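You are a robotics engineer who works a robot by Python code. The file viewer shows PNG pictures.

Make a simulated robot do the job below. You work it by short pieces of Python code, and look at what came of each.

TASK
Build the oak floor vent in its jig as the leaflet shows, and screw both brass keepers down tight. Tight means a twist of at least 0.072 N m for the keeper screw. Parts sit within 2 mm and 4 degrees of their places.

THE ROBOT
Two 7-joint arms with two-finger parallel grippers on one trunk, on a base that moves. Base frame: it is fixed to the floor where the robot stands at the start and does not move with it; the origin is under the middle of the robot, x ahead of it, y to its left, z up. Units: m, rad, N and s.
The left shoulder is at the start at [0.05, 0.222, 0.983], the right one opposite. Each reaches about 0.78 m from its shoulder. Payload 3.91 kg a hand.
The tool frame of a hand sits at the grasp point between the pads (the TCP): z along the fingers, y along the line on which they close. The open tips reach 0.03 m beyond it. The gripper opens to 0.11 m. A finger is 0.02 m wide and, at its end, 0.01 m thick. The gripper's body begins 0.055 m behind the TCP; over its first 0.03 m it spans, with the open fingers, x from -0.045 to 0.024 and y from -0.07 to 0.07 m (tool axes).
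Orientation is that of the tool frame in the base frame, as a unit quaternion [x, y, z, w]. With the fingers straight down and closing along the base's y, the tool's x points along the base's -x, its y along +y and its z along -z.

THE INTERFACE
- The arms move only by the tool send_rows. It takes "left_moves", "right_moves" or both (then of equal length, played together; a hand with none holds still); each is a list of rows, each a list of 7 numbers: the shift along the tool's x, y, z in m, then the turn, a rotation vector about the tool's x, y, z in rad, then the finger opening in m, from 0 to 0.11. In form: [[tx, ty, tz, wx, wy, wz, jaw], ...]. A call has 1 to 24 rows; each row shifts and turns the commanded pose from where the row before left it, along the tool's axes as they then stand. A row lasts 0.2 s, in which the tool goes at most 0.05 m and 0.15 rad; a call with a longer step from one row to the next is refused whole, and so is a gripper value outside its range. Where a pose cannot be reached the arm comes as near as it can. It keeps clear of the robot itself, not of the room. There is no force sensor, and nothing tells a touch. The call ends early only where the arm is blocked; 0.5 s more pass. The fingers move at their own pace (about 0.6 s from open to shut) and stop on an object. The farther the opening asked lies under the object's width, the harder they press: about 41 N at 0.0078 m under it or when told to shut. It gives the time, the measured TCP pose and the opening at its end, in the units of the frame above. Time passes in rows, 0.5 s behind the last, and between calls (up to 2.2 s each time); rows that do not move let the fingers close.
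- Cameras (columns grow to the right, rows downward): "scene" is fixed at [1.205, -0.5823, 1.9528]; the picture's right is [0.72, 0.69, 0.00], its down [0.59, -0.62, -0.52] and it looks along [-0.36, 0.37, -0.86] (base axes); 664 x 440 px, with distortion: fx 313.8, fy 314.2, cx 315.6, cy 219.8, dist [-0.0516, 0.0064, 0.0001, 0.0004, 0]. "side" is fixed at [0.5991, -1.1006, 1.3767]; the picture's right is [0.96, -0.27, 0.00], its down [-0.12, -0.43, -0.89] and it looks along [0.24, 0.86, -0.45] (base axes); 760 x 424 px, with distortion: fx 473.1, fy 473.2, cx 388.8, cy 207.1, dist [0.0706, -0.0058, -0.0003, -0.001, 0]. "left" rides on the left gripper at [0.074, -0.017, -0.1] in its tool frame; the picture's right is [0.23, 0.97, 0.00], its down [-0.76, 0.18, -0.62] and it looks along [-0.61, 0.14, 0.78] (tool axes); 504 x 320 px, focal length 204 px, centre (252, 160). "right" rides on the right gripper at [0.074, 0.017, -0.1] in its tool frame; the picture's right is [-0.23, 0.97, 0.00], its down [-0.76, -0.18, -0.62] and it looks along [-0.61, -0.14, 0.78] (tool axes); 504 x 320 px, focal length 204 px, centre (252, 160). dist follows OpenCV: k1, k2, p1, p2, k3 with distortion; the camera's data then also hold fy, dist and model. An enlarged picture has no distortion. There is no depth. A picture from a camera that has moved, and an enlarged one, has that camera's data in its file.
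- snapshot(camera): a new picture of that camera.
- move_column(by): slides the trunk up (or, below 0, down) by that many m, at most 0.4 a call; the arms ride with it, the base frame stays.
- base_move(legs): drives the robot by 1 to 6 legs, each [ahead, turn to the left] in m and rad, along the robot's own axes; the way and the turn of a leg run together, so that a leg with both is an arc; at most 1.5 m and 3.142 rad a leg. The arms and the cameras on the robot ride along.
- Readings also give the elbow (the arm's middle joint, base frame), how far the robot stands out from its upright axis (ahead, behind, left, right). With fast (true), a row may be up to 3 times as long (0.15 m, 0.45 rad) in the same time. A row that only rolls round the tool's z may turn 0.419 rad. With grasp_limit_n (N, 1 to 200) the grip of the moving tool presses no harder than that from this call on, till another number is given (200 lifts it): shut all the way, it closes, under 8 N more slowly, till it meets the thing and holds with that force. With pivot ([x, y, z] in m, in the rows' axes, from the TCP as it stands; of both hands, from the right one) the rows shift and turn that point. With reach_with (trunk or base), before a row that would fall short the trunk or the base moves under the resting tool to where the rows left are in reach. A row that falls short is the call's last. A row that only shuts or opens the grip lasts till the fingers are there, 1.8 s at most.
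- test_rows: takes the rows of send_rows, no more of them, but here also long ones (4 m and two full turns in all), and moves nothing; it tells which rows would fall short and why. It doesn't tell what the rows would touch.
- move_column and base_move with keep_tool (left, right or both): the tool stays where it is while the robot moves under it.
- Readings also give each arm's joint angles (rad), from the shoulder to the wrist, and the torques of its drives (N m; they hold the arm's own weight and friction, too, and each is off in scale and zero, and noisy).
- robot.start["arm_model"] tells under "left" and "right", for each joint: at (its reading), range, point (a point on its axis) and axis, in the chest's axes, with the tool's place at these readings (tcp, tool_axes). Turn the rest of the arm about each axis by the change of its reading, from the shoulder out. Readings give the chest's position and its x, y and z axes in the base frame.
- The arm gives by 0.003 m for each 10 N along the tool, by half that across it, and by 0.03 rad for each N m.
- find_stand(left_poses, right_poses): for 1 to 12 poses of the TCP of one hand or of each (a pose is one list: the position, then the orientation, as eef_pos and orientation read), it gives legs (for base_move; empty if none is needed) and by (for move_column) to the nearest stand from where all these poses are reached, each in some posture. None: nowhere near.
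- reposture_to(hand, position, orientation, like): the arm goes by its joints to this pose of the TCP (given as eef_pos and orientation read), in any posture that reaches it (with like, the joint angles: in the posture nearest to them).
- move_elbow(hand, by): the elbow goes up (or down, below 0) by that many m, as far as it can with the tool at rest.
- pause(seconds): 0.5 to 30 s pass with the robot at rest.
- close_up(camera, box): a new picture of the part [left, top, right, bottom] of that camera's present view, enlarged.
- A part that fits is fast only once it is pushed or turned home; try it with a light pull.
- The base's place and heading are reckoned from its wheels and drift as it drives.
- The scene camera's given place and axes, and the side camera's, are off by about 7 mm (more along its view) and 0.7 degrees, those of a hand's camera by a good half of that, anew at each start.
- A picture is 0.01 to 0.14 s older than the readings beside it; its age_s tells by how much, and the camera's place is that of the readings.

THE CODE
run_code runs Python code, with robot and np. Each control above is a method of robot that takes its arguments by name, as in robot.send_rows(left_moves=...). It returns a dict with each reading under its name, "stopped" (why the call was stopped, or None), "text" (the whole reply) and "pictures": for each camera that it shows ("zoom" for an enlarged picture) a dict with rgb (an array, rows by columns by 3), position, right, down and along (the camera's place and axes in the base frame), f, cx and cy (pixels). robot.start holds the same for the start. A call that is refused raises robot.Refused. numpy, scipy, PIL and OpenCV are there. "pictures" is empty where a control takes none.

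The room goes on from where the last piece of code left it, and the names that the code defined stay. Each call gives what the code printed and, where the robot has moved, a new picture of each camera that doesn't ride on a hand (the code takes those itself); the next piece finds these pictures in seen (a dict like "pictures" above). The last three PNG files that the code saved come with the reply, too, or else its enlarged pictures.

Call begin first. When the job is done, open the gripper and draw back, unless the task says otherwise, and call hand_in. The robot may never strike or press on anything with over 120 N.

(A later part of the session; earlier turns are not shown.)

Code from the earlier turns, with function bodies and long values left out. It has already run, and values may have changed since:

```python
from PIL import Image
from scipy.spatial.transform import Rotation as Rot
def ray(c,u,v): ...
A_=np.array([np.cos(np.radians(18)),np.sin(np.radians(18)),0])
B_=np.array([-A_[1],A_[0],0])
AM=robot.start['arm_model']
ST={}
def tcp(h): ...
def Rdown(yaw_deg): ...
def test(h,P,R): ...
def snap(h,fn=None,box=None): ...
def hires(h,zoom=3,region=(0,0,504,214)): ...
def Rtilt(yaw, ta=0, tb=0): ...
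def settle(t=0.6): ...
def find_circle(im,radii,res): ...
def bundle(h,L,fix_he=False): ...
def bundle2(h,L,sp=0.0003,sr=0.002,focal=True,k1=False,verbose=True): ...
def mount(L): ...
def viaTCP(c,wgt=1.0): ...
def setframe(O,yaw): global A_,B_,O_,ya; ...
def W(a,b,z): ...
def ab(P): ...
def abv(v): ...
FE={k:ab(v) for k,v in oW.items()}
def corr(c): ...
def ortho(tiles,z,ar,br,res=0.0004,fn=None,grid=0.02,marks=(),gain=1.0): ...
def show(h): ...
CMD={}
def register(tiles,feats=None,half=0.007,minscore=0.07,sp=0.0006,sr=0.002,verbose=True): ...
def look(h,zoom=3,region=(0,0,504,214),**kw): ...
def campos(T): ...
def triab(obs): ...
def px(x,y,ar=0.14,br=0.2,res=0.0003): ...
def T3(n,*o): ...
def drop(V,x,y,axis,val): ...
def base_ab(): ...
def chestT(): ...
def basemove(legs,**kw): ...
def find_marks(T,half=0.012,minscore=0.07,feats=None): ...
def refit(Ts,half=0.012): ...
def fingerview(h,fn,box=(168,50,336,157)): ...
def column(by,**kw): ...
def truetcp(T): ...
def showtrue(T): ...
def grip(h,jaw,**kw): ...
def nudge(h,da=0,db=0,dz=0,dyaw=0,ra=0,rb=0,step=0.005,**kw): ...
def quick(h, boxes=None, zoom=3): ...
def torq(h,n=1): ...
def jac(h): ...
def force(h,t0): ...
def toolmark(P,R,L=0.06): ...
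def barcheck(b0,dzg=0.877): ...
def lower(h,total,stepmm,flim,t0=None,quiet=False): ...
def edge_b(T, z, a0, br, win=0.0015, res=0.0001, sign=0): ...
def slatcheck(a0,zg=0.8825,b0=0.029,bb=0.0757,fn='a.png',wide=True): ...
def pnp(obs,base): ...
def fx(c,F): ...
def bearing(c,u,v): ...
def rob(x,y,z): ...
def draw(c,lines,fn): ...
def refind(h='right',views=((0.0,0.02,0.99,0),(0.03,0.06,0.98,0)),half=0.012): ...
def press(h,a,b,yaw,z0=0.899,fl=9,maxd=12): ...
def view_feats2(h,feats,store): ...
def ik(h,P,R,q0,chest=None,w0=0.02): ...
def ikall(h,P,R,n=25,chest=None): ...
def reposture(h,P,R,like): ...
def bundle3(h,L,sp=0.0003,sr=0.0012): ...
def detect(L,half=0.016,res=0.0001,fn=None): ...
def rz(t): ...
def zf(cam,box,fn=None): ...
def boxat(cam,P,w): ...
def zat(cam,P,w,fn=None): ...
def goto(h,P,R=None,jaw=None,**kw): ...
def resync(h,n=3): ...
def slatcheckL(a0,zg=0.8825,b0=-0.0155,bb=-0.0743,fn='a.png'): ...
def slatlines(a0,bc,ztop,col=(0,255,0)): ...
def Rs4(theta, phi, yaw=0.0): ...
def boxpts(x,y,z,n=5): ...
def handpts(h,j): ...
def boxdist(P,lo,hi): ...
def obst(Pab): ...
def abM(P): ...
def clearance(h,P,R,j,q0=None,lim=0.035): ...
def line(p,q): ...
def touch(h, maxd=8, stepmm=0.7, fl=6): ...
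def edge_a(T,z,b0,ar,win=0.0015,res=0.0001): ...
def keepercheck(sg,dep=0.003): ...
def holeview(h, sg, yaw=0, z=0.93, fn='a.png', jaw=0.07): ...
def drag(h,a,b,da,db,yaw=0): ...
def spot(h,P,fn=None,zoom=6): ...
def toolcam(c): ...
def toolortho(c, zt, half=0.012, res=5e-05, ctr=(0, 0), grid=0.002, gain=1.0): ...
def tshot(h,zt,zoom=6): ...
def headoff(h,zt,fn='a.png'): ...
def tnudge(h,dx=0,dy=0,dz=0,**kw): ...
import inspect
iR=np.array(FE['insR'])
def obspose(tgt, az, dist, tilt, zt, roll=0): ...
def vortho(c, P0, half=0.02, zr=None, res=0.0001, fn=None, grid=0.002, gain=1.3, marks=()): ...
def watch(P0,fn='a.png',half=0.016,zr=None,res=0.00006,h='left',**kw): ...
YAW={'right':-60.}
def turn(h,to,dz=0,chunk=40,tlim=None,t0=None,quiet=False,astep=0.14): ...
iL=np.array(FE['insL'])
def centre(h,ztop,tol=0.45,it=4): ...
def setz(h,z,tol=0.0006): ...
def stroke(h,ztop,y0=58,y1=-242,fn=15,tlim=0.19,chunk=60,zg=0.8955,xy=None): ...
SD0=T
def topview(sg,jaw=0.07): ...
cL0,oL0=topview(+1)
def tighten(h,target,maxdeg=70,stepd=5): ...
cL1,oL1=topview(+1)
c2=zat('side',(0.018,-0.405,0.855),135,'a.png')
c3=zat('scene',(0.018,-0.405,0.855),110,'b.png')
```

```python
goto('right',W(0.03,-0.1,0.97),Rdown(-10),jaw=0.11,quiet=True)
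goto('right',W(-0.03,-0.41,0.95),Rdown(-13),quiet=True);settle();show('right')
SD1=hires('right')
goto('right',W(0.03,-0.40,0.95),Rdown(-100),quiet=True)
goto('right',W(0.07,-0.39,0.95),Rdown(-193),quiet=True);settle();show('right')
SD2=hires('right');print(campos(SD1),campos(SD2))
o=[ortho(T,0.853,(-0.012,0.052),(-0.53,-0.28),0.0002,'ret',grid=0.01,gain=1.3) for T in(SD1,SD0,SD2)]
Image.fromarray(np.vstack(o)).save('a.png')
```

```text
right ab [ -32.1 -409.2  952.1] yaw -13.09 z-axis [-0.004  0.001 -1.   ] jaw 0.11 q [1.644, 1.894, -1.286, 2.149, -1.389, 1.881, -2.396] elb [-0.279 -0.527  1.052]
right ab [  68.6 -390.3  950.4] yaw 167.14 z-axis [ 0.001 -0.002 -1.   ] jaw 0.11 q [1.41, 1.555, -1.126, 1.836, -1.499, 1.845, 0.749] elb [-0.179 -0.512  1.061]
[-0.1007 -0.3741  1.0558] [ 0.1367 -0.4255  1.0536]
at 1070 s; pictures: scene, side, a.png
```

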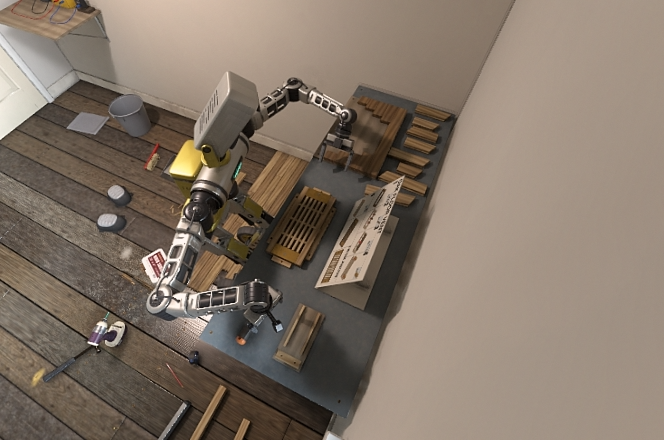

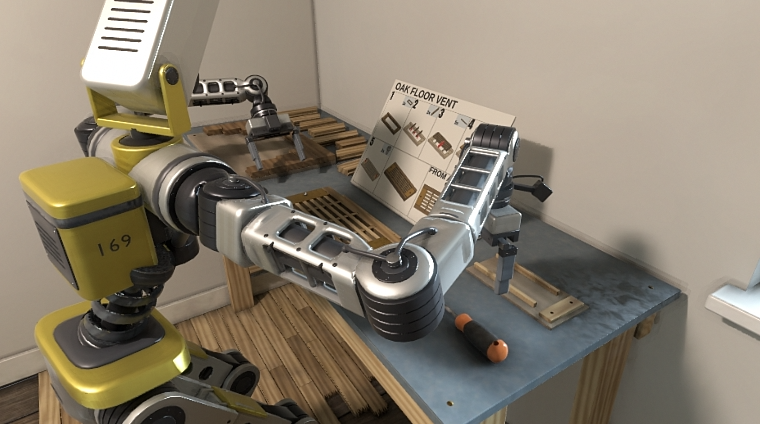

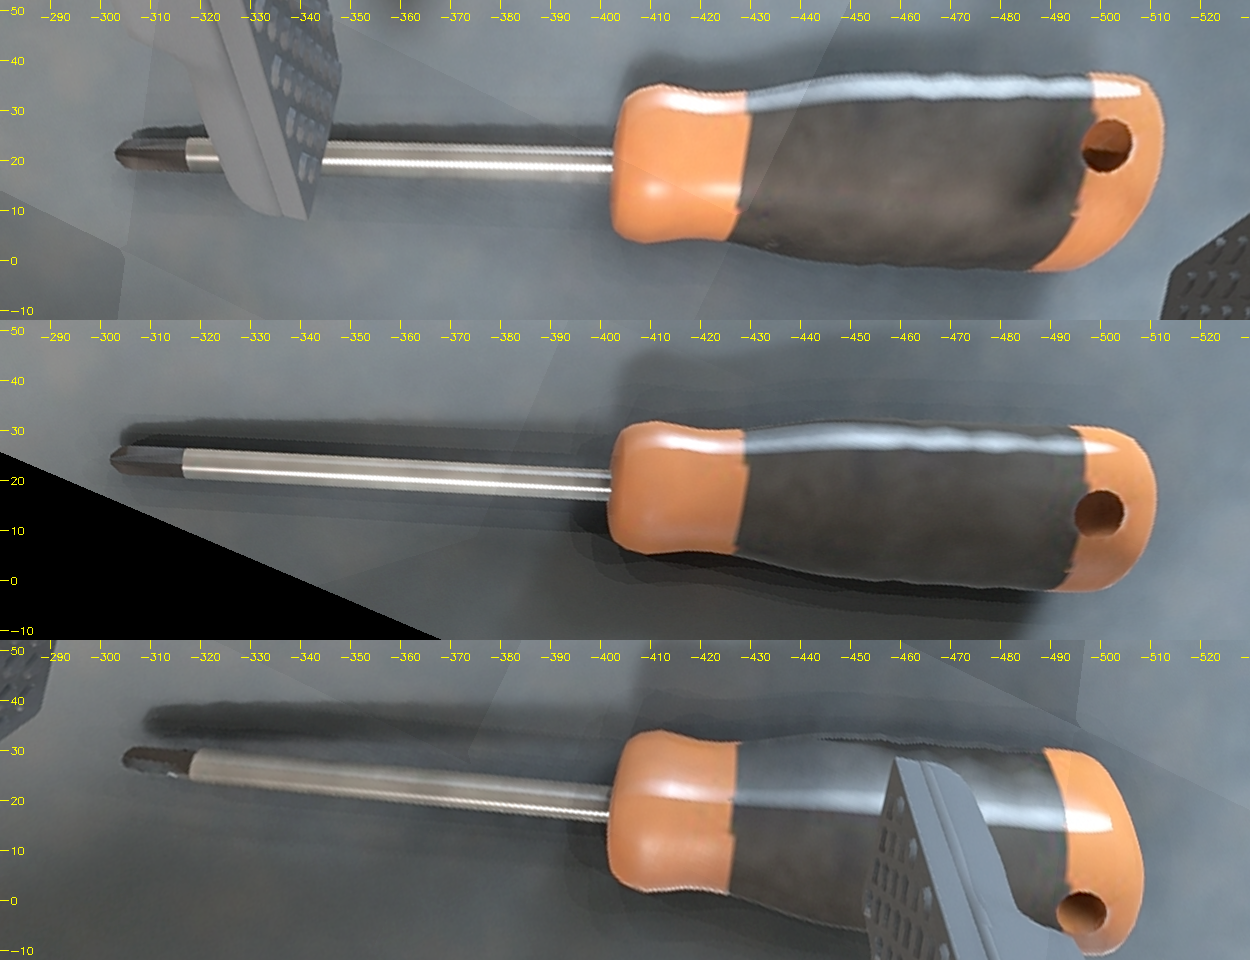

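```python
sdtip=np.array([0.0249,-0.3005,0.8469]);sdroot=np.array([0.0192,-0.4010,0.8531])
u_ab=(sdtip-sdroot)/np.linalg.norm(sdtip-sdroot);print(u_ab)
def vW(v): return A_*v[0]+B_*v[1]+np.array([0,0,v[2]])
uW=vW(u_ab);zz=np.array([0,0,-1.]);zz=zz-(zz@uW)*uW;zz/=np.linalg.norm(zz)
Rpick=np.stack([-uW,np.cross(zz,-uW),zz],1);Gp=W(*sdtip)-uW*0.120;Ppick=Gp-zz*0.020
print(ab(Ppick),abv(Rpick[:,0]),abv(Rpick[:,2]))
q=list(ST['right_joint angles']);q[6]=2.0
clearance('right',Ppick,Rpick,0.06,q0=q)
cp,cR=chestT();print(cp)
for dzc in(0,0.08,0.15):
    ch=(cp+np.array([0,0,dzc]),cR);print('dz',dzc)
    ql=np.array(ST['left_joint angles'])
    for nm,P,R in[('hand90',)+obspose((0,-0.09),90,0.066,90,1.01),('hand75',)+obspose((-0.02,-0.09),75,0.066,90,1.01),('insL',W(0.001,0.154,1.051),Rdown(-100)),('insR',W(0,-0.154,1.051),Rdown(-130))]:
        q,e,er,pts=ik('left',P,R,ql,ch,0.01);print(nm,q.round(2),'%.4f %.3f'%(e,er),pts[3].round(2))
    q,e,er,pts=ik('right',W(0,-0.09,1.03),Rdown(-90),np.array(ST['right_joint angles']),ch,0.01);print('right',q.round(2),'%.4f %.3f'%(e,er),pts[3].round(2))
print(AM['left']['range'])
```

```text
[ 0.0565  0.9965 -0.0615]
[ 0.0182 -0.4189  0.8742] [-0.0565 -0.9965  0.0615] [-0.0035 -0.0614 -0.9981]
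[  18. -419.  874.] [ 1.31  1.79 -1.33  2.04 -1.58  1.57  2.12] e 0.0000 elb [-0.24 -0.52  1.07] {'fing-table': 4}
[ 0.4061 -0.2931  1.0562]
dz 0
hand90 [ 1.22  0.56 -1.31  1.87 -0.51  0.57  1.86] 0.0000 0.000 [-0.17  0.4   0.97]
hand75 [ 1.26  0.44 -1.31  1.65 -0.38  0.92  1.74] 0.0000 0.000 [-0.14  0.37  0.98]
insL [ 2.14  0.49 -1.69  1.68 -1.05  1.67  2.35] 0.0000 0.000 [-0.18  0.38  1.2 ]
insR [ 2.15 -0.39 -1.57  1.02 -1.    1.6   2.08] 0.0119 0.056 [-0.13  0.13  1.2 ]
right [ 1.7   0.71 -1.12  2.02 -1.23  2.    0.06] 0.0000 0.000 [-0.   -0.35  1.09]
dz 0.08
hand90 [ 1.03  0.54 -1.32  1.79 -0.53  0.62  1.66] 0.0000 0.000 [-0.18  0.39  1.  ]
hand75 [ 1.11  0.43 -1.36  1.57 -0.43  0.97  1.58] 0.0000 0.000 [-0.15  0.36  1.02]
insL [ 2.    0.52 -1.74  1.81 -1.2   1.53  2.41] 0.0000 0.000 [-0.17  0.39  1.24]
insR [ 1.93 -0.39 -1.57  1.14 -1.22  1.54  2.17] 0.0087 0.041 [-0.1   0.13  1.23]
right [ 1.5   0.77 -1.18  2.14 -1.42  1.89  0.05] 0.0000 0.000 [-0.01 -0.36  1.13]
dz 0.15
hand90 [ 0.88  0.5  -1.33  1.66 -0.53  0.7   1.48] 0.0000 0.000 [-0.2   0.37  1.04]
hand75 [ 0.99  0.38 -1.38  1.44 -0.46  1.03  1.44] 0.0000 0.000 [-0.16  0.35  1.05]
insL [ 1.86  0.53 -1.79  1.87 -1.36  1.43  2.46] 0.0000 0.000 [-0.16  0.39  1.28]
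insR [ 1.69 -0.39 -1.57  1.2  -1.45  1.53  2.23] 0.0080 0.038 [-0.09  0.14  1.24]
right [ 1.37  0.81 -1.29  2.19 -1.61  1.76  0.02] 0.0000 0.000 [-0.01 -0.37  1.17]
[[-1.15192, 2.96706], [-0.40143, 2.56563], [-2.56563, 2.56563], [0.03491, 2.51327], [-2.86234, 2.86234], [-2.00713, 2.00713], [-3.00197, 3.00197]]
at 1070 s; pictures: none, as the robot has not moved
```

```python
for dzc in(0.05,0.15):
    ch=(cp+np.array([0,0,dzc]),cR);print('dz',dzc);ikall('left',W(0,-0.154,1.051),Rdown(-130),25,ch)
def pose7(P,R): return [float(x) for x in list(P)+list(Rot.from_matrix(R).as_quat())]
r=robot.find_stand(left_poses=[pose7(W(0,-0.154,1.051),Rdown(y)) for y in(-100,-160)]+[pose7(W(0,0.154,1.051),Rdown(y)) for y in(-100,-160)])
print(r['text']); print(base_ab()); print(FE)
```

```text
dz 0.05
dz 0.15
legs: None
by: None
(-0.3761, -0.0223, 13.44)
{'insL': array([0.0001, 0.1545, 0.8585]), 'insR': array([ 0.0001, -0.153 ,  0.8585]), 'pBL': array([0.0838, 0.1096, 0.8507]), 'pBR': array([ 0.0838, -0.1096,  0.8507]), 'pFL': array([-0.0838,  0.1096,  0.8507]), 'pFR': array([-0.0838, -0.1096,  0.8507]), 'pL': array([0.    , 0.1796, 0.8507]), 'pR': array([ 0.    , -0.1796,  0.8507])}
at 1070 s; pictures: scene, side
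```

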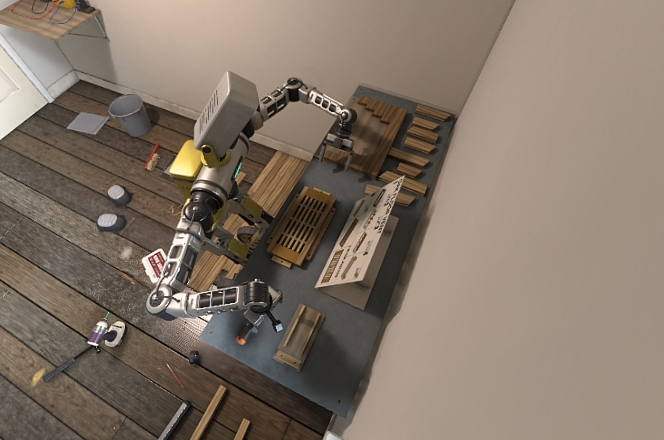

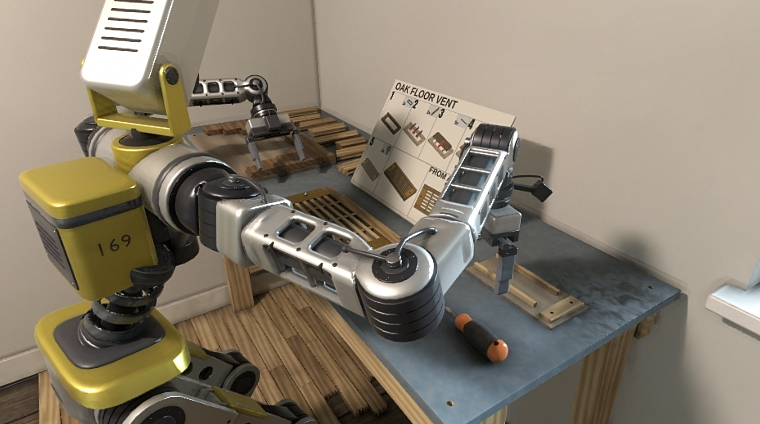

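```python
c=zf('scene',[150,140,330,320],'a.png')
c=zf('side',[0,250,380,424],'b.png')
print({k:v for k,v in ST.items() if 'stand' in k or 'base' in k or 'out' in k or 'chest' in k})
for hd in(0,-5,-10):
    rot=rz(np.radians(hd-13.44));b0=W(-0.3761,-0.0223,0)
    ch=(b0+rot@(cp-b0)+np.array([0,0,0.08]),rot@cR);print('heading',hd)
    for nm,P,R in[('hand90',)+obspose((0,-0.09),90,0.066,90,1.01),('insL',W(0.001,0.154,1.051),Rdown(-130)),('insR',W(0,-0.154,1.051),Rdown(-130))]:
        q,e,er,pts=ik('left',P,R,ql,ch,0.01);print(nm,q.round(2),'%.4f %.3f'%(e,er),pts[3].round(2))
```

```text
{'stands out': [0.521, 0.293, 0.537, 0.574], 'chest position': [0.4061, -0.2931, 1.0562], 'chest axes': [[0.8585, 0.5128, 0.0], [-0.5128, 0.8585, 0.0], [0.0, 0.0, 1.0]], "right joints allow a turn about the tool's z of": [2.269, -3.665], "left joints allow a turn about the tool's z of": [4.887, -1.222], 'right hand out of reach, approached as far as the arm can': "row 7 (row 7: the arm would meet the robot's body; short by 0.011 m and 0.0 rad)"}
heading 0
hand90 [ 0.93  0.86 -1.25  2.01 -0.45  0.49  1.58] 0.0000 0.000 [-0.15  0.41  1.02]
insL [ 1.97  0.86 -1.67  2.03 -1.25  1.64  2.04] 0.0000 0.000 [-0.13  0.41  1.21]
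insR [ 2.01 -0.17 -1.71  1.31 -1.1   1.48  2.3 ] 0.0000 0.000 [-0.06  0.13  1.26]
heading -5
hand90 [ 0.87  0.99 -1.21  2.09 -0.38  0.45  1.51] 0.0000 0.000 [-0.14  0.42  1.03]
insL [ 1.97  0.99 -1.65  2.11 -1.25  1.68  2.09] 0.0000 0.000 [-0.12  0.41  1.2 ]
insR [ 2.01 -0.06 -1.73  1.41 -1.11  1.48  2.37] 0.0000 0.000 [-0.04  0.13  1.26]
heading -10
hand90 [ 0.8   1.12 -1.17  2.16 -0.26  0.42  1.38] 0.0000 0.000 [-0.13  0.42  1.04]
insL [ 1.96  1.13 -1.61  2.18 -1.26  1.73  2.13] 0.0000 0.000 [-0.11  0.42  1.19]
insR [ 2.01  0.05 -1.74  1.5  -1.12  1.47  2.44] 0.0000 0.000 [-0.02  0.13  1.26]
at 1070 s; pictures: a.png, b.png
```

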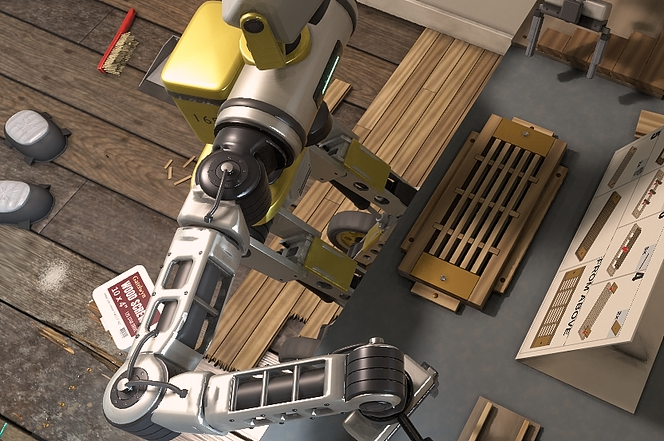

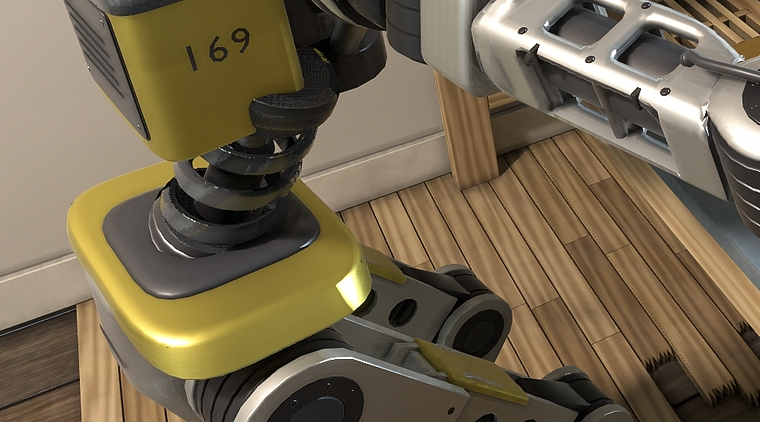

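```python
P0,R0=tcp('left')
goto('left',P0+np.array([0,0,0.05]),R0,quiet=True)
goto('left',W(-0.1,0.40,0.98),Rtilt(-90,0,-20),quiet=True);show('left')
goto('right',W(0.04,-0.25,0.96),Rdown(-100),quiet=True)
goto('right',W(0.03,-0.10,0.96),Rdown(0),quiet=True);show('right')
column(0.06)
basemove([(0,np.radians(-15))])
show('left');show('right')
Ts=refind('right',views=((0.0,0.0,1.0,0),(0.03,-0.04,0.99,0)),half=0.014)
```

```text
left ab [-98.4 400.9 981.1] yaw -90.08 z-axis [ 0.005 -0.34  -0.94 ] jaw 0.1097 q [1.871, 1.391, -1.564, 1.808, -1.098, 1.761, 1.852] elb [-0.375  0.5    1.08 ]
right ab [  30.  -101.   961.2] yaw 0.05 z-axis [-0.002 -0.002 -1.   ] jaw 0.11 q [1.676, 0.82, -1.349, 2.033, -1.367, 1.806, -1.662] elb [-0.017 -0.378  1.081]
column None [0.4062, -0.2936, 1.1156]
base None (-0.3749, -0.0228, -1.28)
left ab [   0.4  317.8 1039.7] yaw -104.84 z-axis [-0.084 -0.332 -0.939] jaw 0.1097 q [1.911, 1.388, -1.609, 1.803, -1.093, 1.758, 1.848] elb [-0.242  0.485  1.139]
right ab [  -4.1 -200.4 1020.8] yaw -14.81 z-axis [ 0.  0. -1.] jaw 0.11 q [1.676, 0.822, -1.356, 2.037, -1.37, 1.799, -1.66] elb [-0.116 -0.457  1.142]
{'pFR': array([0.4, 1.7])}
{'pBL': array([-0.1,  3.5])}
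shift mm [0.1878 2.6083] deg 0.2975554619215383
right ab [ 29.4 -44.  989.4] yaw -0.38 z-axis [ 0.004 -0.001 -1.   ] jaw 0.11 q [1.63, 0.283, -1.429, 1.696, -1.496, 1.719, -1.74] elb [-0.04  -0.321  1.136]
(-0.3752, -0.0236, -1.58)
at 1084 s; pictures: scene, side, 2463_zoom.png, 2464_zoom.png, 2465_zoom.png
```

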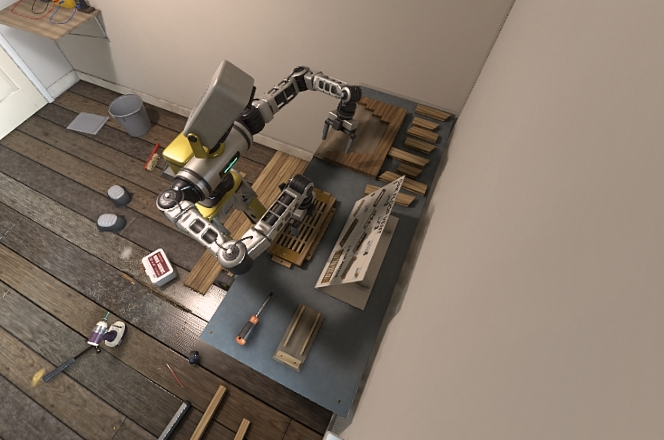

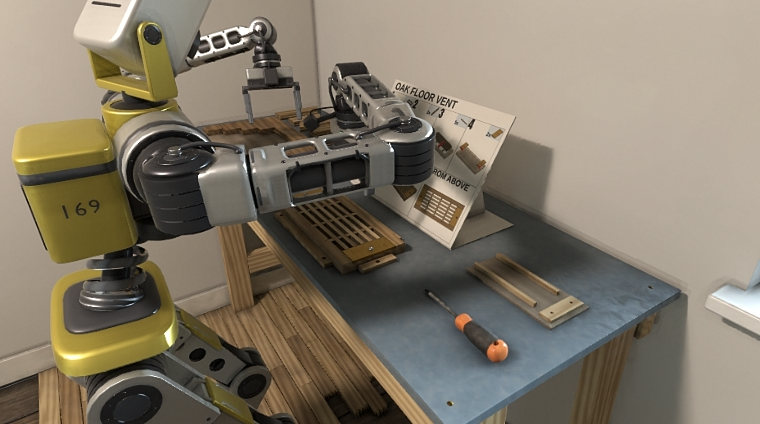

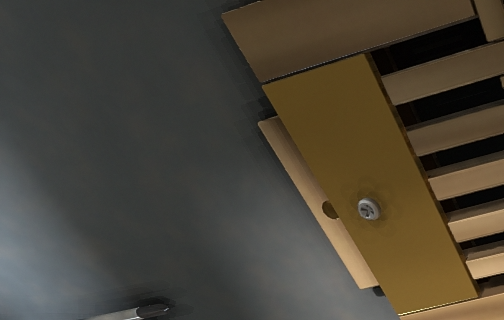

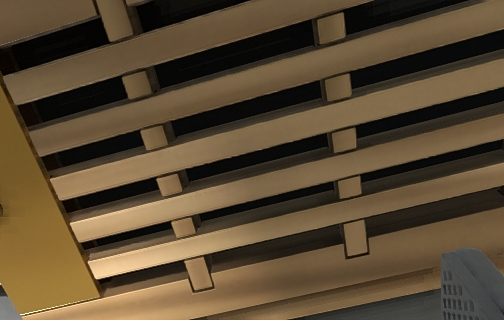

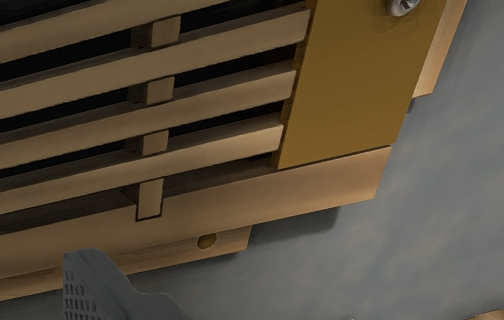

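```python
def headpos(c,p):
    im=ortho(c,0.868,(p[0]-0.009,p[0]+0.009),(p[1]-0.009,p[1]+0.009),0.00005)
    x,y,s=find_circle(im,[0.0029,0.0036],0.00005);return np.array([p[0]+0.009-y*0.00005,p[1]+0.009-x*0.00005]),s
cL2,oL2=topview(+1);cR2,oR2=topview(-1)
Image.fromarray(np.hstack([oL2,oR2])).save('a.png')
print(headpos(cL2,iL),headpos(cR2,iR))
```

```text
(array([0.0003, 0.1548]), 0.08054403960704803) (array([ 0.0006, -0.1537]), 0.08088047802448273)
at 1089 s; pictures: scene, side, a.png
```

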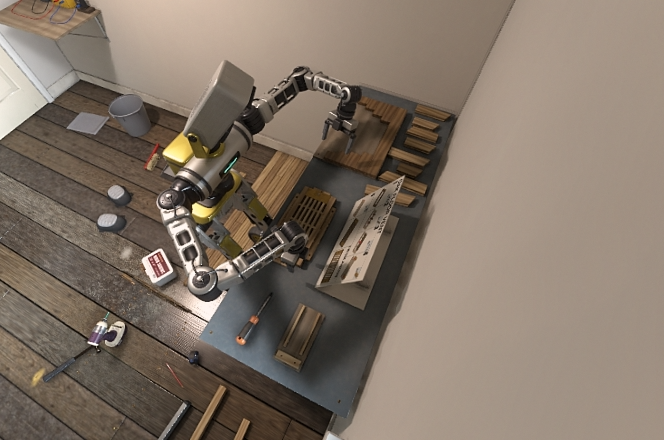

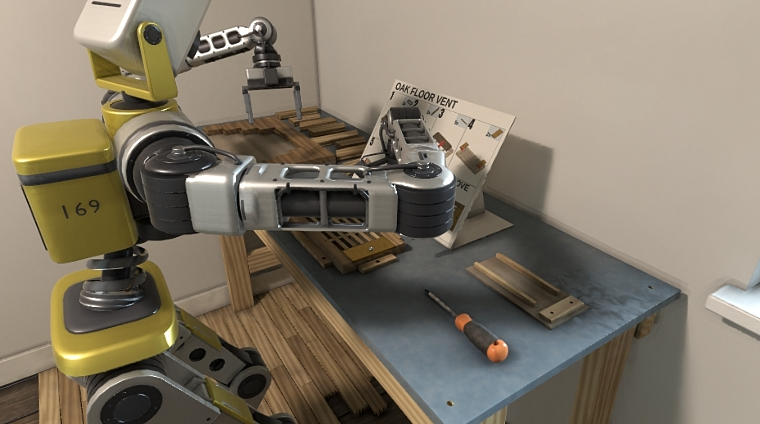

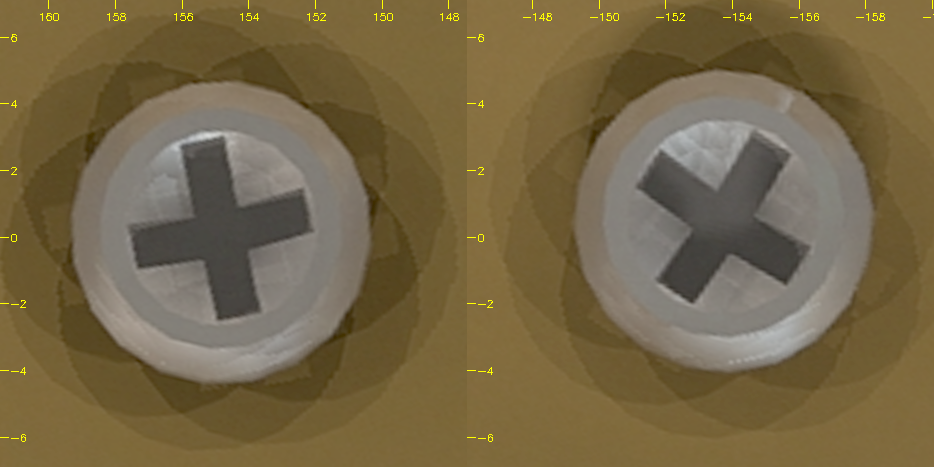

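```python
SL=np.array([0.0003,0.1548]);SR=np.array([0.0006,-0.1537])
def pickpose():
    uW=vW(u_ab);zz=np.array([0,0,-1.]);zz=zz-(zz@uW)*uW;zz/=np.linalg.norm(zz)
    R=np.stack([-uW,np.cross(zz,-uW),zz],1);return W(*sdtip)-uW*0.120-zz*0.020,R
Ppick,Rpick=pickpose()
goto('right',W(0.04,-0.25,0.95),Rdown(-90),jaw=0.06,quiet=True)
goto('right',W(0.02,-0.36,0.95),Rdown(-180),quiet=True)
goto('right',Ppick+np.array([0,0,0.05]),Rpick,quiet=True);settle();show('right')
clearance('right',Ppick,Rpick,0.06)
T=hires('right');print(campos(T))
ortho(T,0.855,(-0.02,0.06),(-0.53,-0.28),0.0002,'a.png',grid=0.01,gain=1.3,marks=[np.array([sdtip[:2],(sdtip-u_ab*0.207)[:2]])]);
```

```text
right ab [  18.  -419.3  923.1] yaw 86.73 z-axis [-0.005 -0.059 -0.998] jaw 0.0599 q [1.473, 1.304, -1.478, 1.85, -1.646, 1.613, 2.143] elb [-0.239 -0.535  1.113]
[  18. -419.  874.] [ 1.38  1.3  -1.53  1.84 -1.71  1.48  2.15] e 0.0000 elb [-0.24 -0.53  1.1 ] {'fing-table': 4}
[-0.0044 -0.486   1.0306]
at 1099 s; pictures: scene, side, a.png
```

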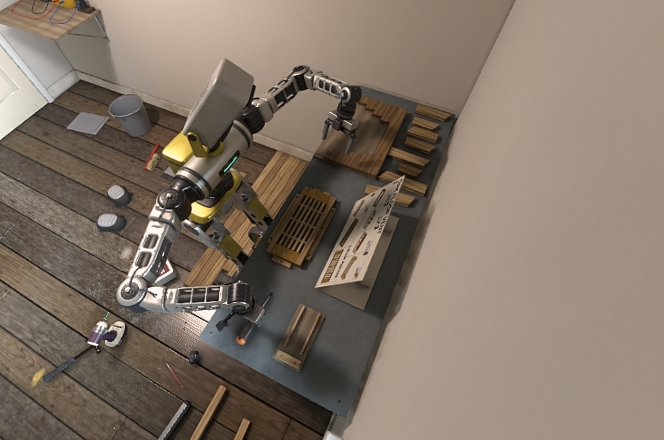

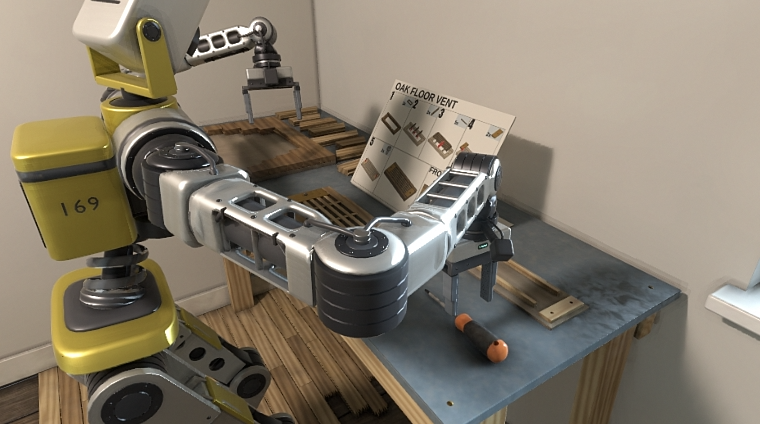

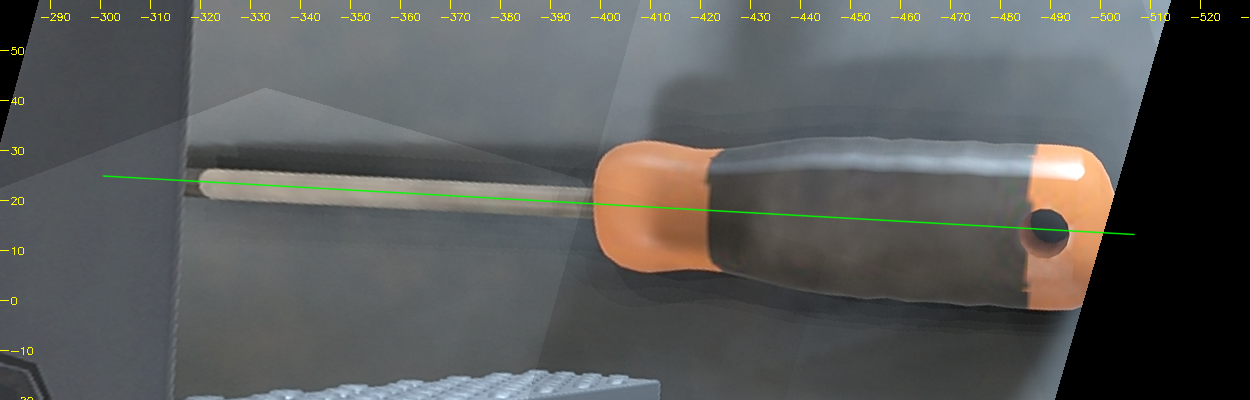

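```python
goto('right',Ppick+np.array([0,0,0.01]),Rpick,jaw=0.045,step=0.015,quiet=True)
goto('right',Ppick,Rpick,step=0.005,check=False,quiet=True);settle();show('right')
grip('right',0.0,grasp_limit_n=15);grip('right',0.0,grasp_limit_n=200);settle()
G0=tshot('right',0.02,2);Gpose=tcp('right');show('right')
goto('right',Ppick+np.array([0,0,0.04]),Rpick,step=0.01,quiet=True);settle();show('right')
G1=tshot('right',0.02,2)
o=[toolortho(c,0.02,0.06,0.0002,(0.04,0),grid=0.01,gain=1.3)[1] for c in(snap('right'),)]
Image.fromarray(np.hstack([G0['rgb'],G1['rgb']])).save('a.png')
c=zat('side',(0.018,-0.405,0.89),150,'b.png')
```

```text
right ab [  18.9 -420.   874.1] yaw 86.80 z-axis [-0.005 -0.059 -0.998] jaw 0.0462 q [1.37, 1.292, -1.522, 1.831, -1.71, 1.482, 2.147] elb [-0.236 -0.531  1.099]
jaw 0.0269
jaw 0.0264
right ab [  18.9 -420.1  874.2] yaw 86.73 z-axis [-0.005 -0.059 -0.998] jaw 0.0264 q [1.37, 1.292, -1.522, 1.831, -1.71, 1.484, 2.147] elb [-0.236 -0.531  1.099]
right ab [  18.6 -418.6  913.8] yaw 86.73 z-axis [-0.005 -0.059 -0.998] jaw 0.0264 q [1.435, 1.304, -1.464, 1.85, -1.662, 1.593, 2.143] elb [-0.241 -0.534  1.107]
at 1106 s; pictures: scene, side, a.png, b.png
```

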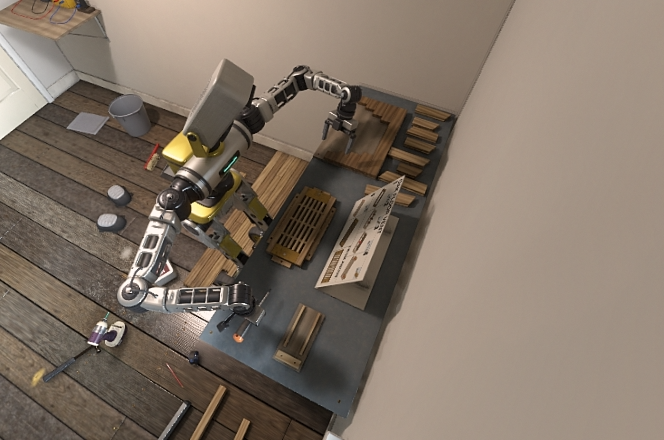

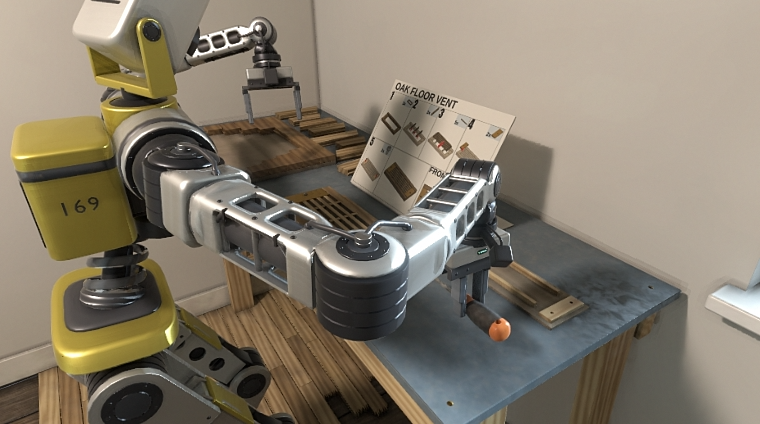

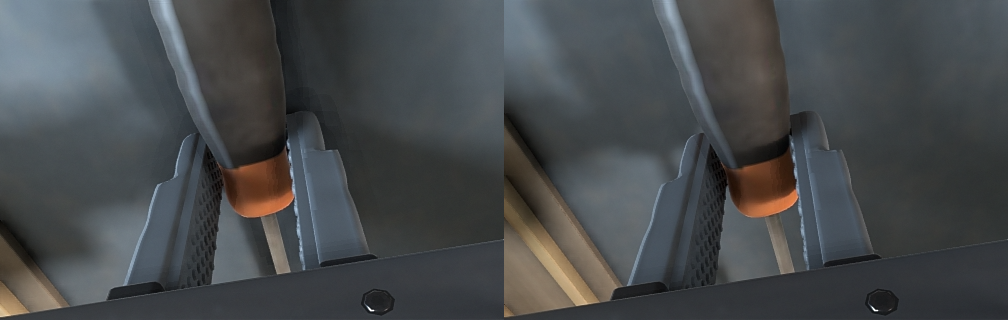

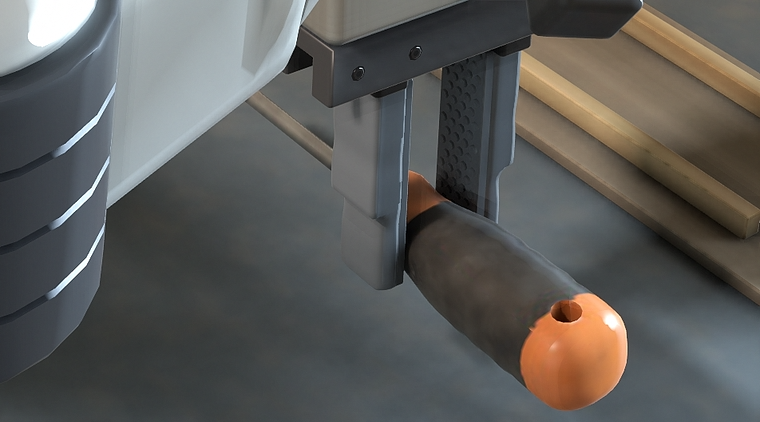

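```python
goto('right',W(0.0,-0.36,1.0),Rdown(-200),step=0.025,astep=0.1,quiet=True)
goto('right',W(-0.02,-0.2,1.02),Rdown(-140),step=0.025,astep=0.1,quiet=True)
goto('right',W(-0.02,-0.06,1.02),Rdown(-90),step=0.025,astep=0.1,quiet=True);settle();show('right')
PROF=np.array([[0,0.6],[4,2.6],[8,3],[100,3],[100.5,8],[103,11.5],[109,13.1],[118,12.2],[126,12.3],[140,14.6],[155,15.7],[175,15.9],[193,15.9],[200,14],[205,9],[207,0]])/1000
def sdlines(c,tip,u):
    L=[[],[]]
    for s,r in PROF:
        p=tip-u*s;n=np.cross(u,p-c['position']);n/=np.linalg.norm(n);L[0].append(p+r*n);L[1].append(p-r*n)
    return [(L[0],(0,255,0)),(L[1],(0,255,0))]
def sd_right():
    P,R=tcp('right');return P+R@np.array([-0.120,0,0.020]),-R[:,0]
def lpose(back):
    tip,u=sd_right();x=np.array([0,0,-1.]);x-=(x@u)*u;x/=np.linalg.norm(x)
    return tip-u*(0.185+back),np.stack([x,np.cross(u,x),u],1)
for back in(0.12,0.06,0):
    P,R=lpose(back);clearance('left',P,R,0.06)
P,R=lpose(0.12);print(test('left',P,R))
```

```text
right ab [ -19.2  -60.9 1018.4] yaw -90.08 z-axis [ 0.  0. -1.] jaw 0.0264 q [1.672, 0.36, -1.384, 1.902, -1.408, 1.749, -0.035] elb [-0.048 -0.343  1.154]
[-19. 124. 998.] [ 1.27  1.37 -1.68  2.03  0.04  0.88  1.14] e 0.0000 elb [-0.23  0.48  1.1 ] {}
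[-19.  64. 998.] [ 1.06  1.22 -1.43  2.1  -0.06  0.68  1.23] e 0.0000 elb [-0.2   0.47  1.07] {}
[-19.   4. 998.] [ 0.87  1.02 -1.21  2.12 -0.37  0.51  1.5 ] e 0.0000 elb [-0.17  0.44  1.02] {}
every row is in reach
at 1115 s; pictures: scene, side
```

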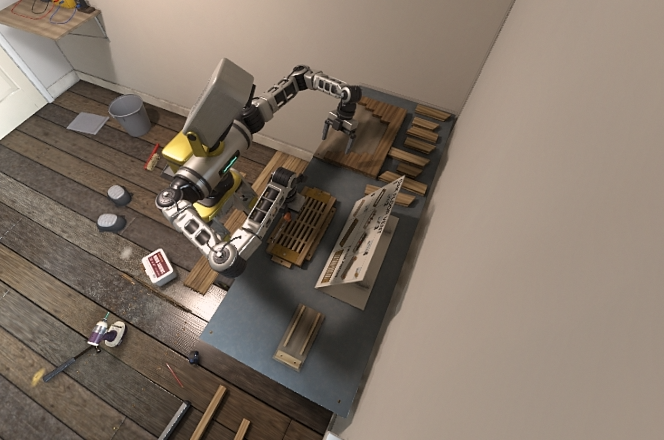

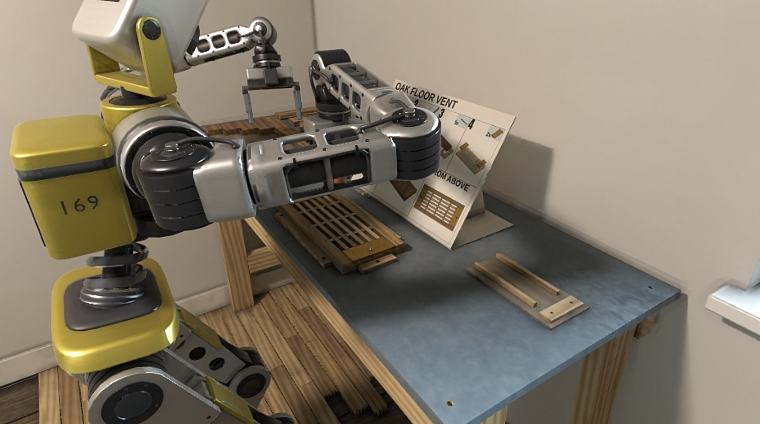

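```python
Pso,Rso=lpose(0.12)
goto('left',Pso,Rso,jaw=0.06,step=0.03,astep=0.1,quiet=True);settle();show('left')
goto('right',W(-0.02,-0.06,1.02),Rdown(-175),astep=0.1,quiet=True);settle()
tip,u=sd_right()
grip('left',0.11)
c=corr(spot('left',tip-u*0.1,zoom=2.8));draw(c,sdlines(c,tip,u),'a.png')
c1=corr(spot('left',tip-u*0.02,zoom=6));draw(c1,sdlines(c1,tip,u),'b.png')
c2=corr(spot('left',tip-u*0.16,zoom=5));draw(c2,sdlines(c2,tip,u),'c.png')
```

```text
left ab [-19.7 126.5 997.6] yaw -72.26 z-axis [ 0.002 -1.    -0.004] jaw 0.06 q [1.29, 1.374, -1.703, 2.032, 0.044, 0.888, 1.134] elb [-0.234  0.484  1.097]
jaw 0.1093
at 1124 s; pictures: scene, side, a.png, b.png, c.png
```

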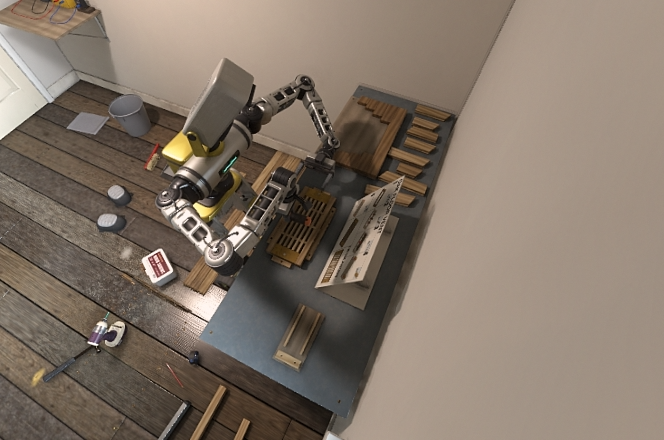

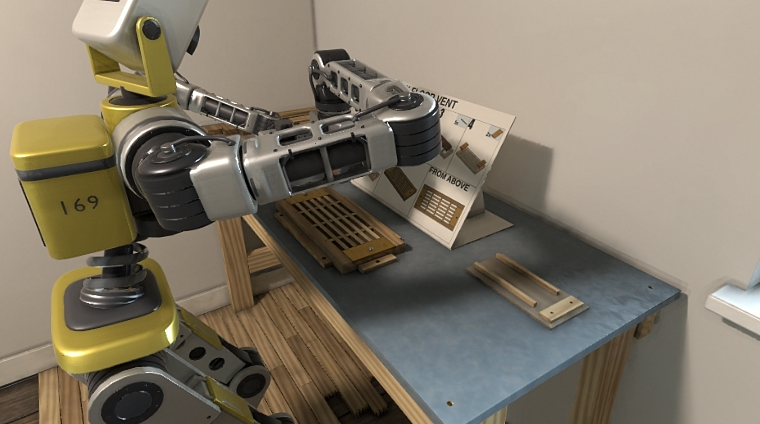

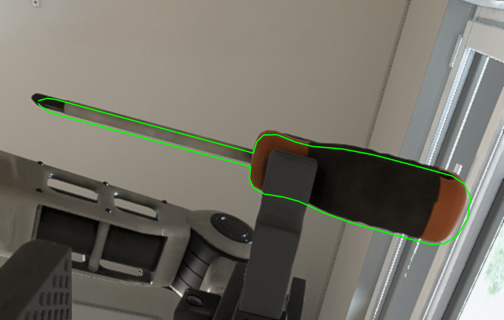

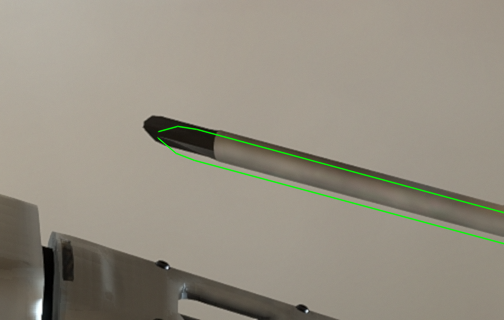

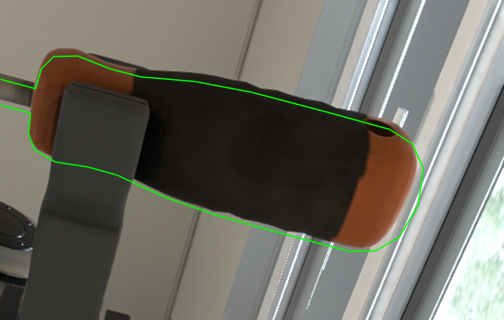

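```python
goto('right',W(-0.02,-0.06,1.02),Rdown(-90),astep=0.1,quiet=True);settle()
def sd_right():
    P,R=CMD['right'];P=0.5*(P+tcp('right')[0]);return P+R@np.array([-0.1215,0,0.0211]),-R[:,0]
P,R=lpose(0.06);goto('left',P,R,jaw=0.055,step=0.02,quiet=True);settle();show('left');show('right')
tip,u=sd_right()
c=corr(spot('left',tip-u*0.16,zoom=3));draw(c,sdlines(c,tip,u),'a.png')
c=corr(snap('right'));draw(c,sdlines(c,tip,u),'b.png')
print(test('left',*lpose(0)))
```

```text
left ab [-20.3  63.6 998.7] yaw -53.88 z-axis [-0.    -1.    -0.005] jaw 0.0546 q [1.321, 1.227, -1.738, 2.105, 0.105, 0.67, 1.086] elb [-0.194  0.467  1.089]
right ab [ -18.9  -60.6 1018.8] yaw -90.24 z-axis [-0.003  0.    -1.   ] jaw 0.0261 q [1.674, 0.361, -1.386, 1.902, -1.403, 1.745, -0.031] elb [-0.047 -0.343  1.156]
every row is in reach
at 1130 s; pictures: scene, side, a.png, b.png
```

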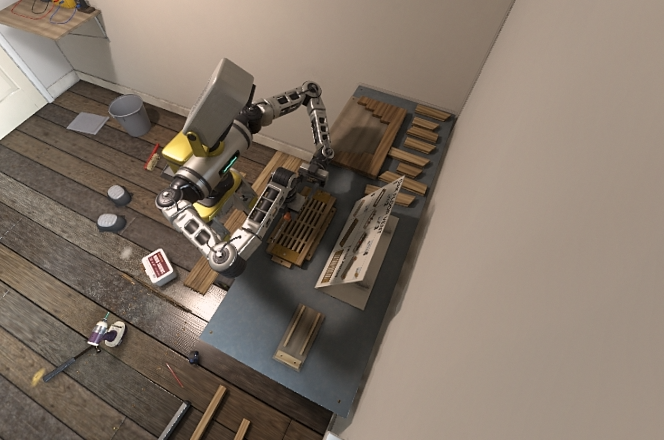

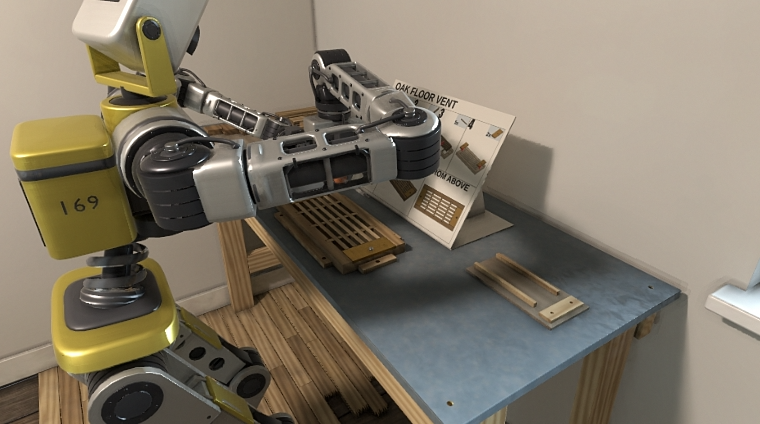

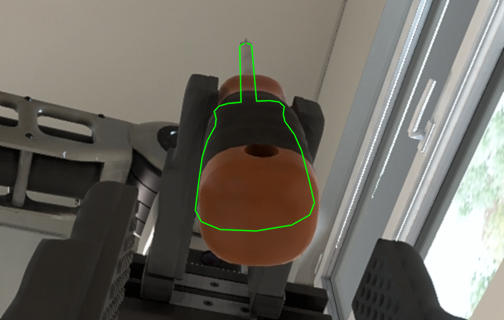

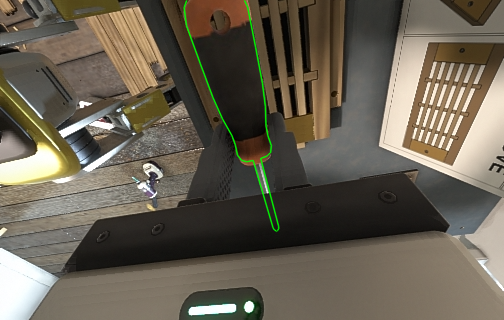

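```python
P,R=lpose(0.0);goto('left',P,R,jaw=0.048,step=0.012,quiet=True);settle();show('left');show('right')
print('left err',(R.T@(tcp('left')[0]-P)*1000).round(1),np.degrees(Rot.from_matrix(R.T@tcp('left')[1]).as_rotvec()).round(2))
def circles(c,tip,u):
    e1=np.cross(u,[0.3,0.5,0.8]);e1/=np.linalg.norm(e1);e2=np.cross(u,e1);t=np.linspace(0,2*np.pi,40)
    return [([tip-u*s+r*(np.cos(x)*e1+np.sin(x)*e2) for x in t],(0,255,0)) for s,r in PROF[[1,6,10,12,13,14]]]
tip,u=sd_right()
c=corr(spot('left',tip-u*0.16,zoom=2));draw(c,circles(c,tip,u),'a.png')
c=corr(snap('right',box=[130,0,330,127]));draw(c,sdlines(c,tip,u),'b.png')
```

```text
left ab [-21.1   3.3 999.2] yaw -53.88 z-axis [-0.    -1.    -0.002] jaw 0.0474 q [1.283, 1.052, -1.689, 2.128, 0.147, 0.475, 1.051] elb [-0.149  0.439  1.074]
right ab [ -18.9  -60.6 1018.8] yaw -90.24 z-axis [-0.003  0.    -1.   ] jaw 0.0261 q [1.674, 0.361, -1.386, 1.902, -1.403, 1.745, -0.031] elb [-0.047 -0.343  1.156]
left err [-0.9 -1.6 -0.1] [ 0.02  0.13 -0.1 ]
at 1132 s; pictures: scene, side, a.png, b.png
```

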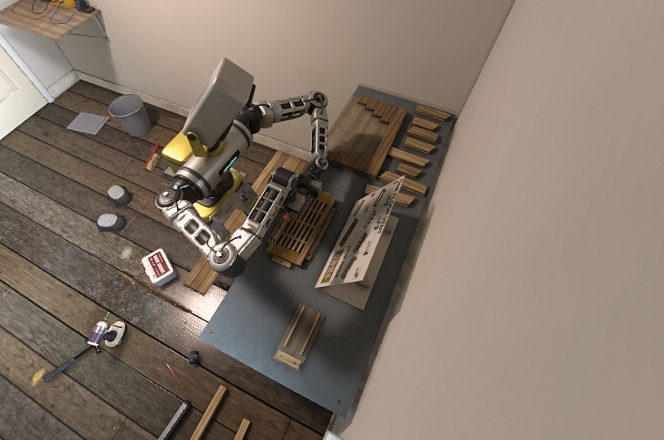

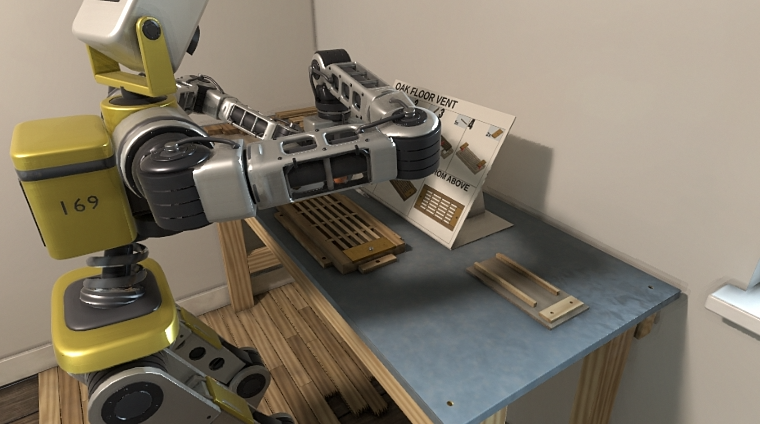

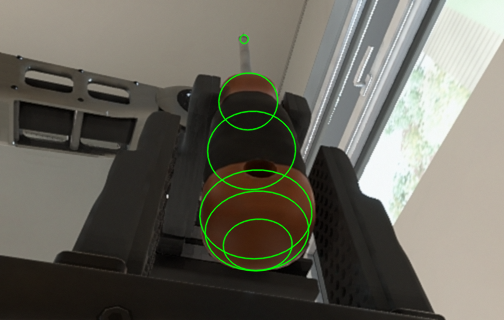

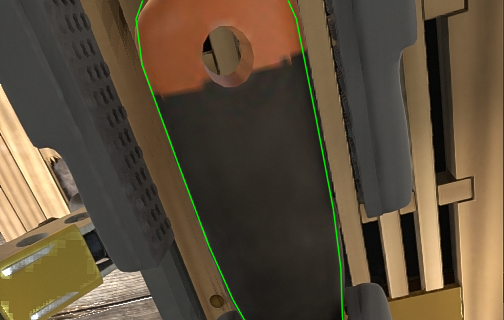

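```python
tnudge('left',0.8,1.4,0);settle()
print('left err',(R.T@(tcp('left')[0]-P)*1000).round(1))
grip('left',0.0,grasp_limit_n=10);settle();grip('left',0.0,grasp_limit_n=200);settle()
show('left');show('right');HOV=dict(right=tcp('right'),left=tcp('left'),rc=CMD['right'],lc=CMD['left'])
H0=spot('left',tip-u*0.16,zoom=2)
assert 0.026<ST['left_grip_width']<0.036
grip('right',0.06);settle()
nudge('right',dz=45,step=0.012,quiet=True);settle()
H1=spot('left',tip-u*0.16,zoom=2)
Image.fromarray(np.hstack([H0['rgb'],H1['rgb']])).save('a.png');show('left')
```

```text
left err [ 0.5 -0.1 -1.5]
jaw 0.0329
jaw 0.0322
left ab [-19.5   4.7 997.8] yaw -53.88 z-axis [-0.    -1.    -0.002] jaw 0.0322 q [1.281, 1.051, -1.689, 2.119, 0.145, 0.482, 1.052] elb [-0.153  0.441  1.072]
right ab [ -18.9  -60.6 1018.8] yaw -90.24 z-axis [-0.003  0.    -1.   ] jaw 0.0261 q [1.674, 0.361, -1.386, 1.902, -1.403, 1.745, -0.031] elb [-0.047 -0.343  1.156]
jaw 0.0594
left ab [-19.4   4.7 997.6] yaw -80.41 z-axis [ 0.001 -1.    -0.003] jaw 0.0322 q [1.292, 1.052, -1.693, 2.122, 0.145, 0.478, 1.061] elb [-0.15   0.437  1.072]
at 1139 s; pictures: scene, side, a.png
```

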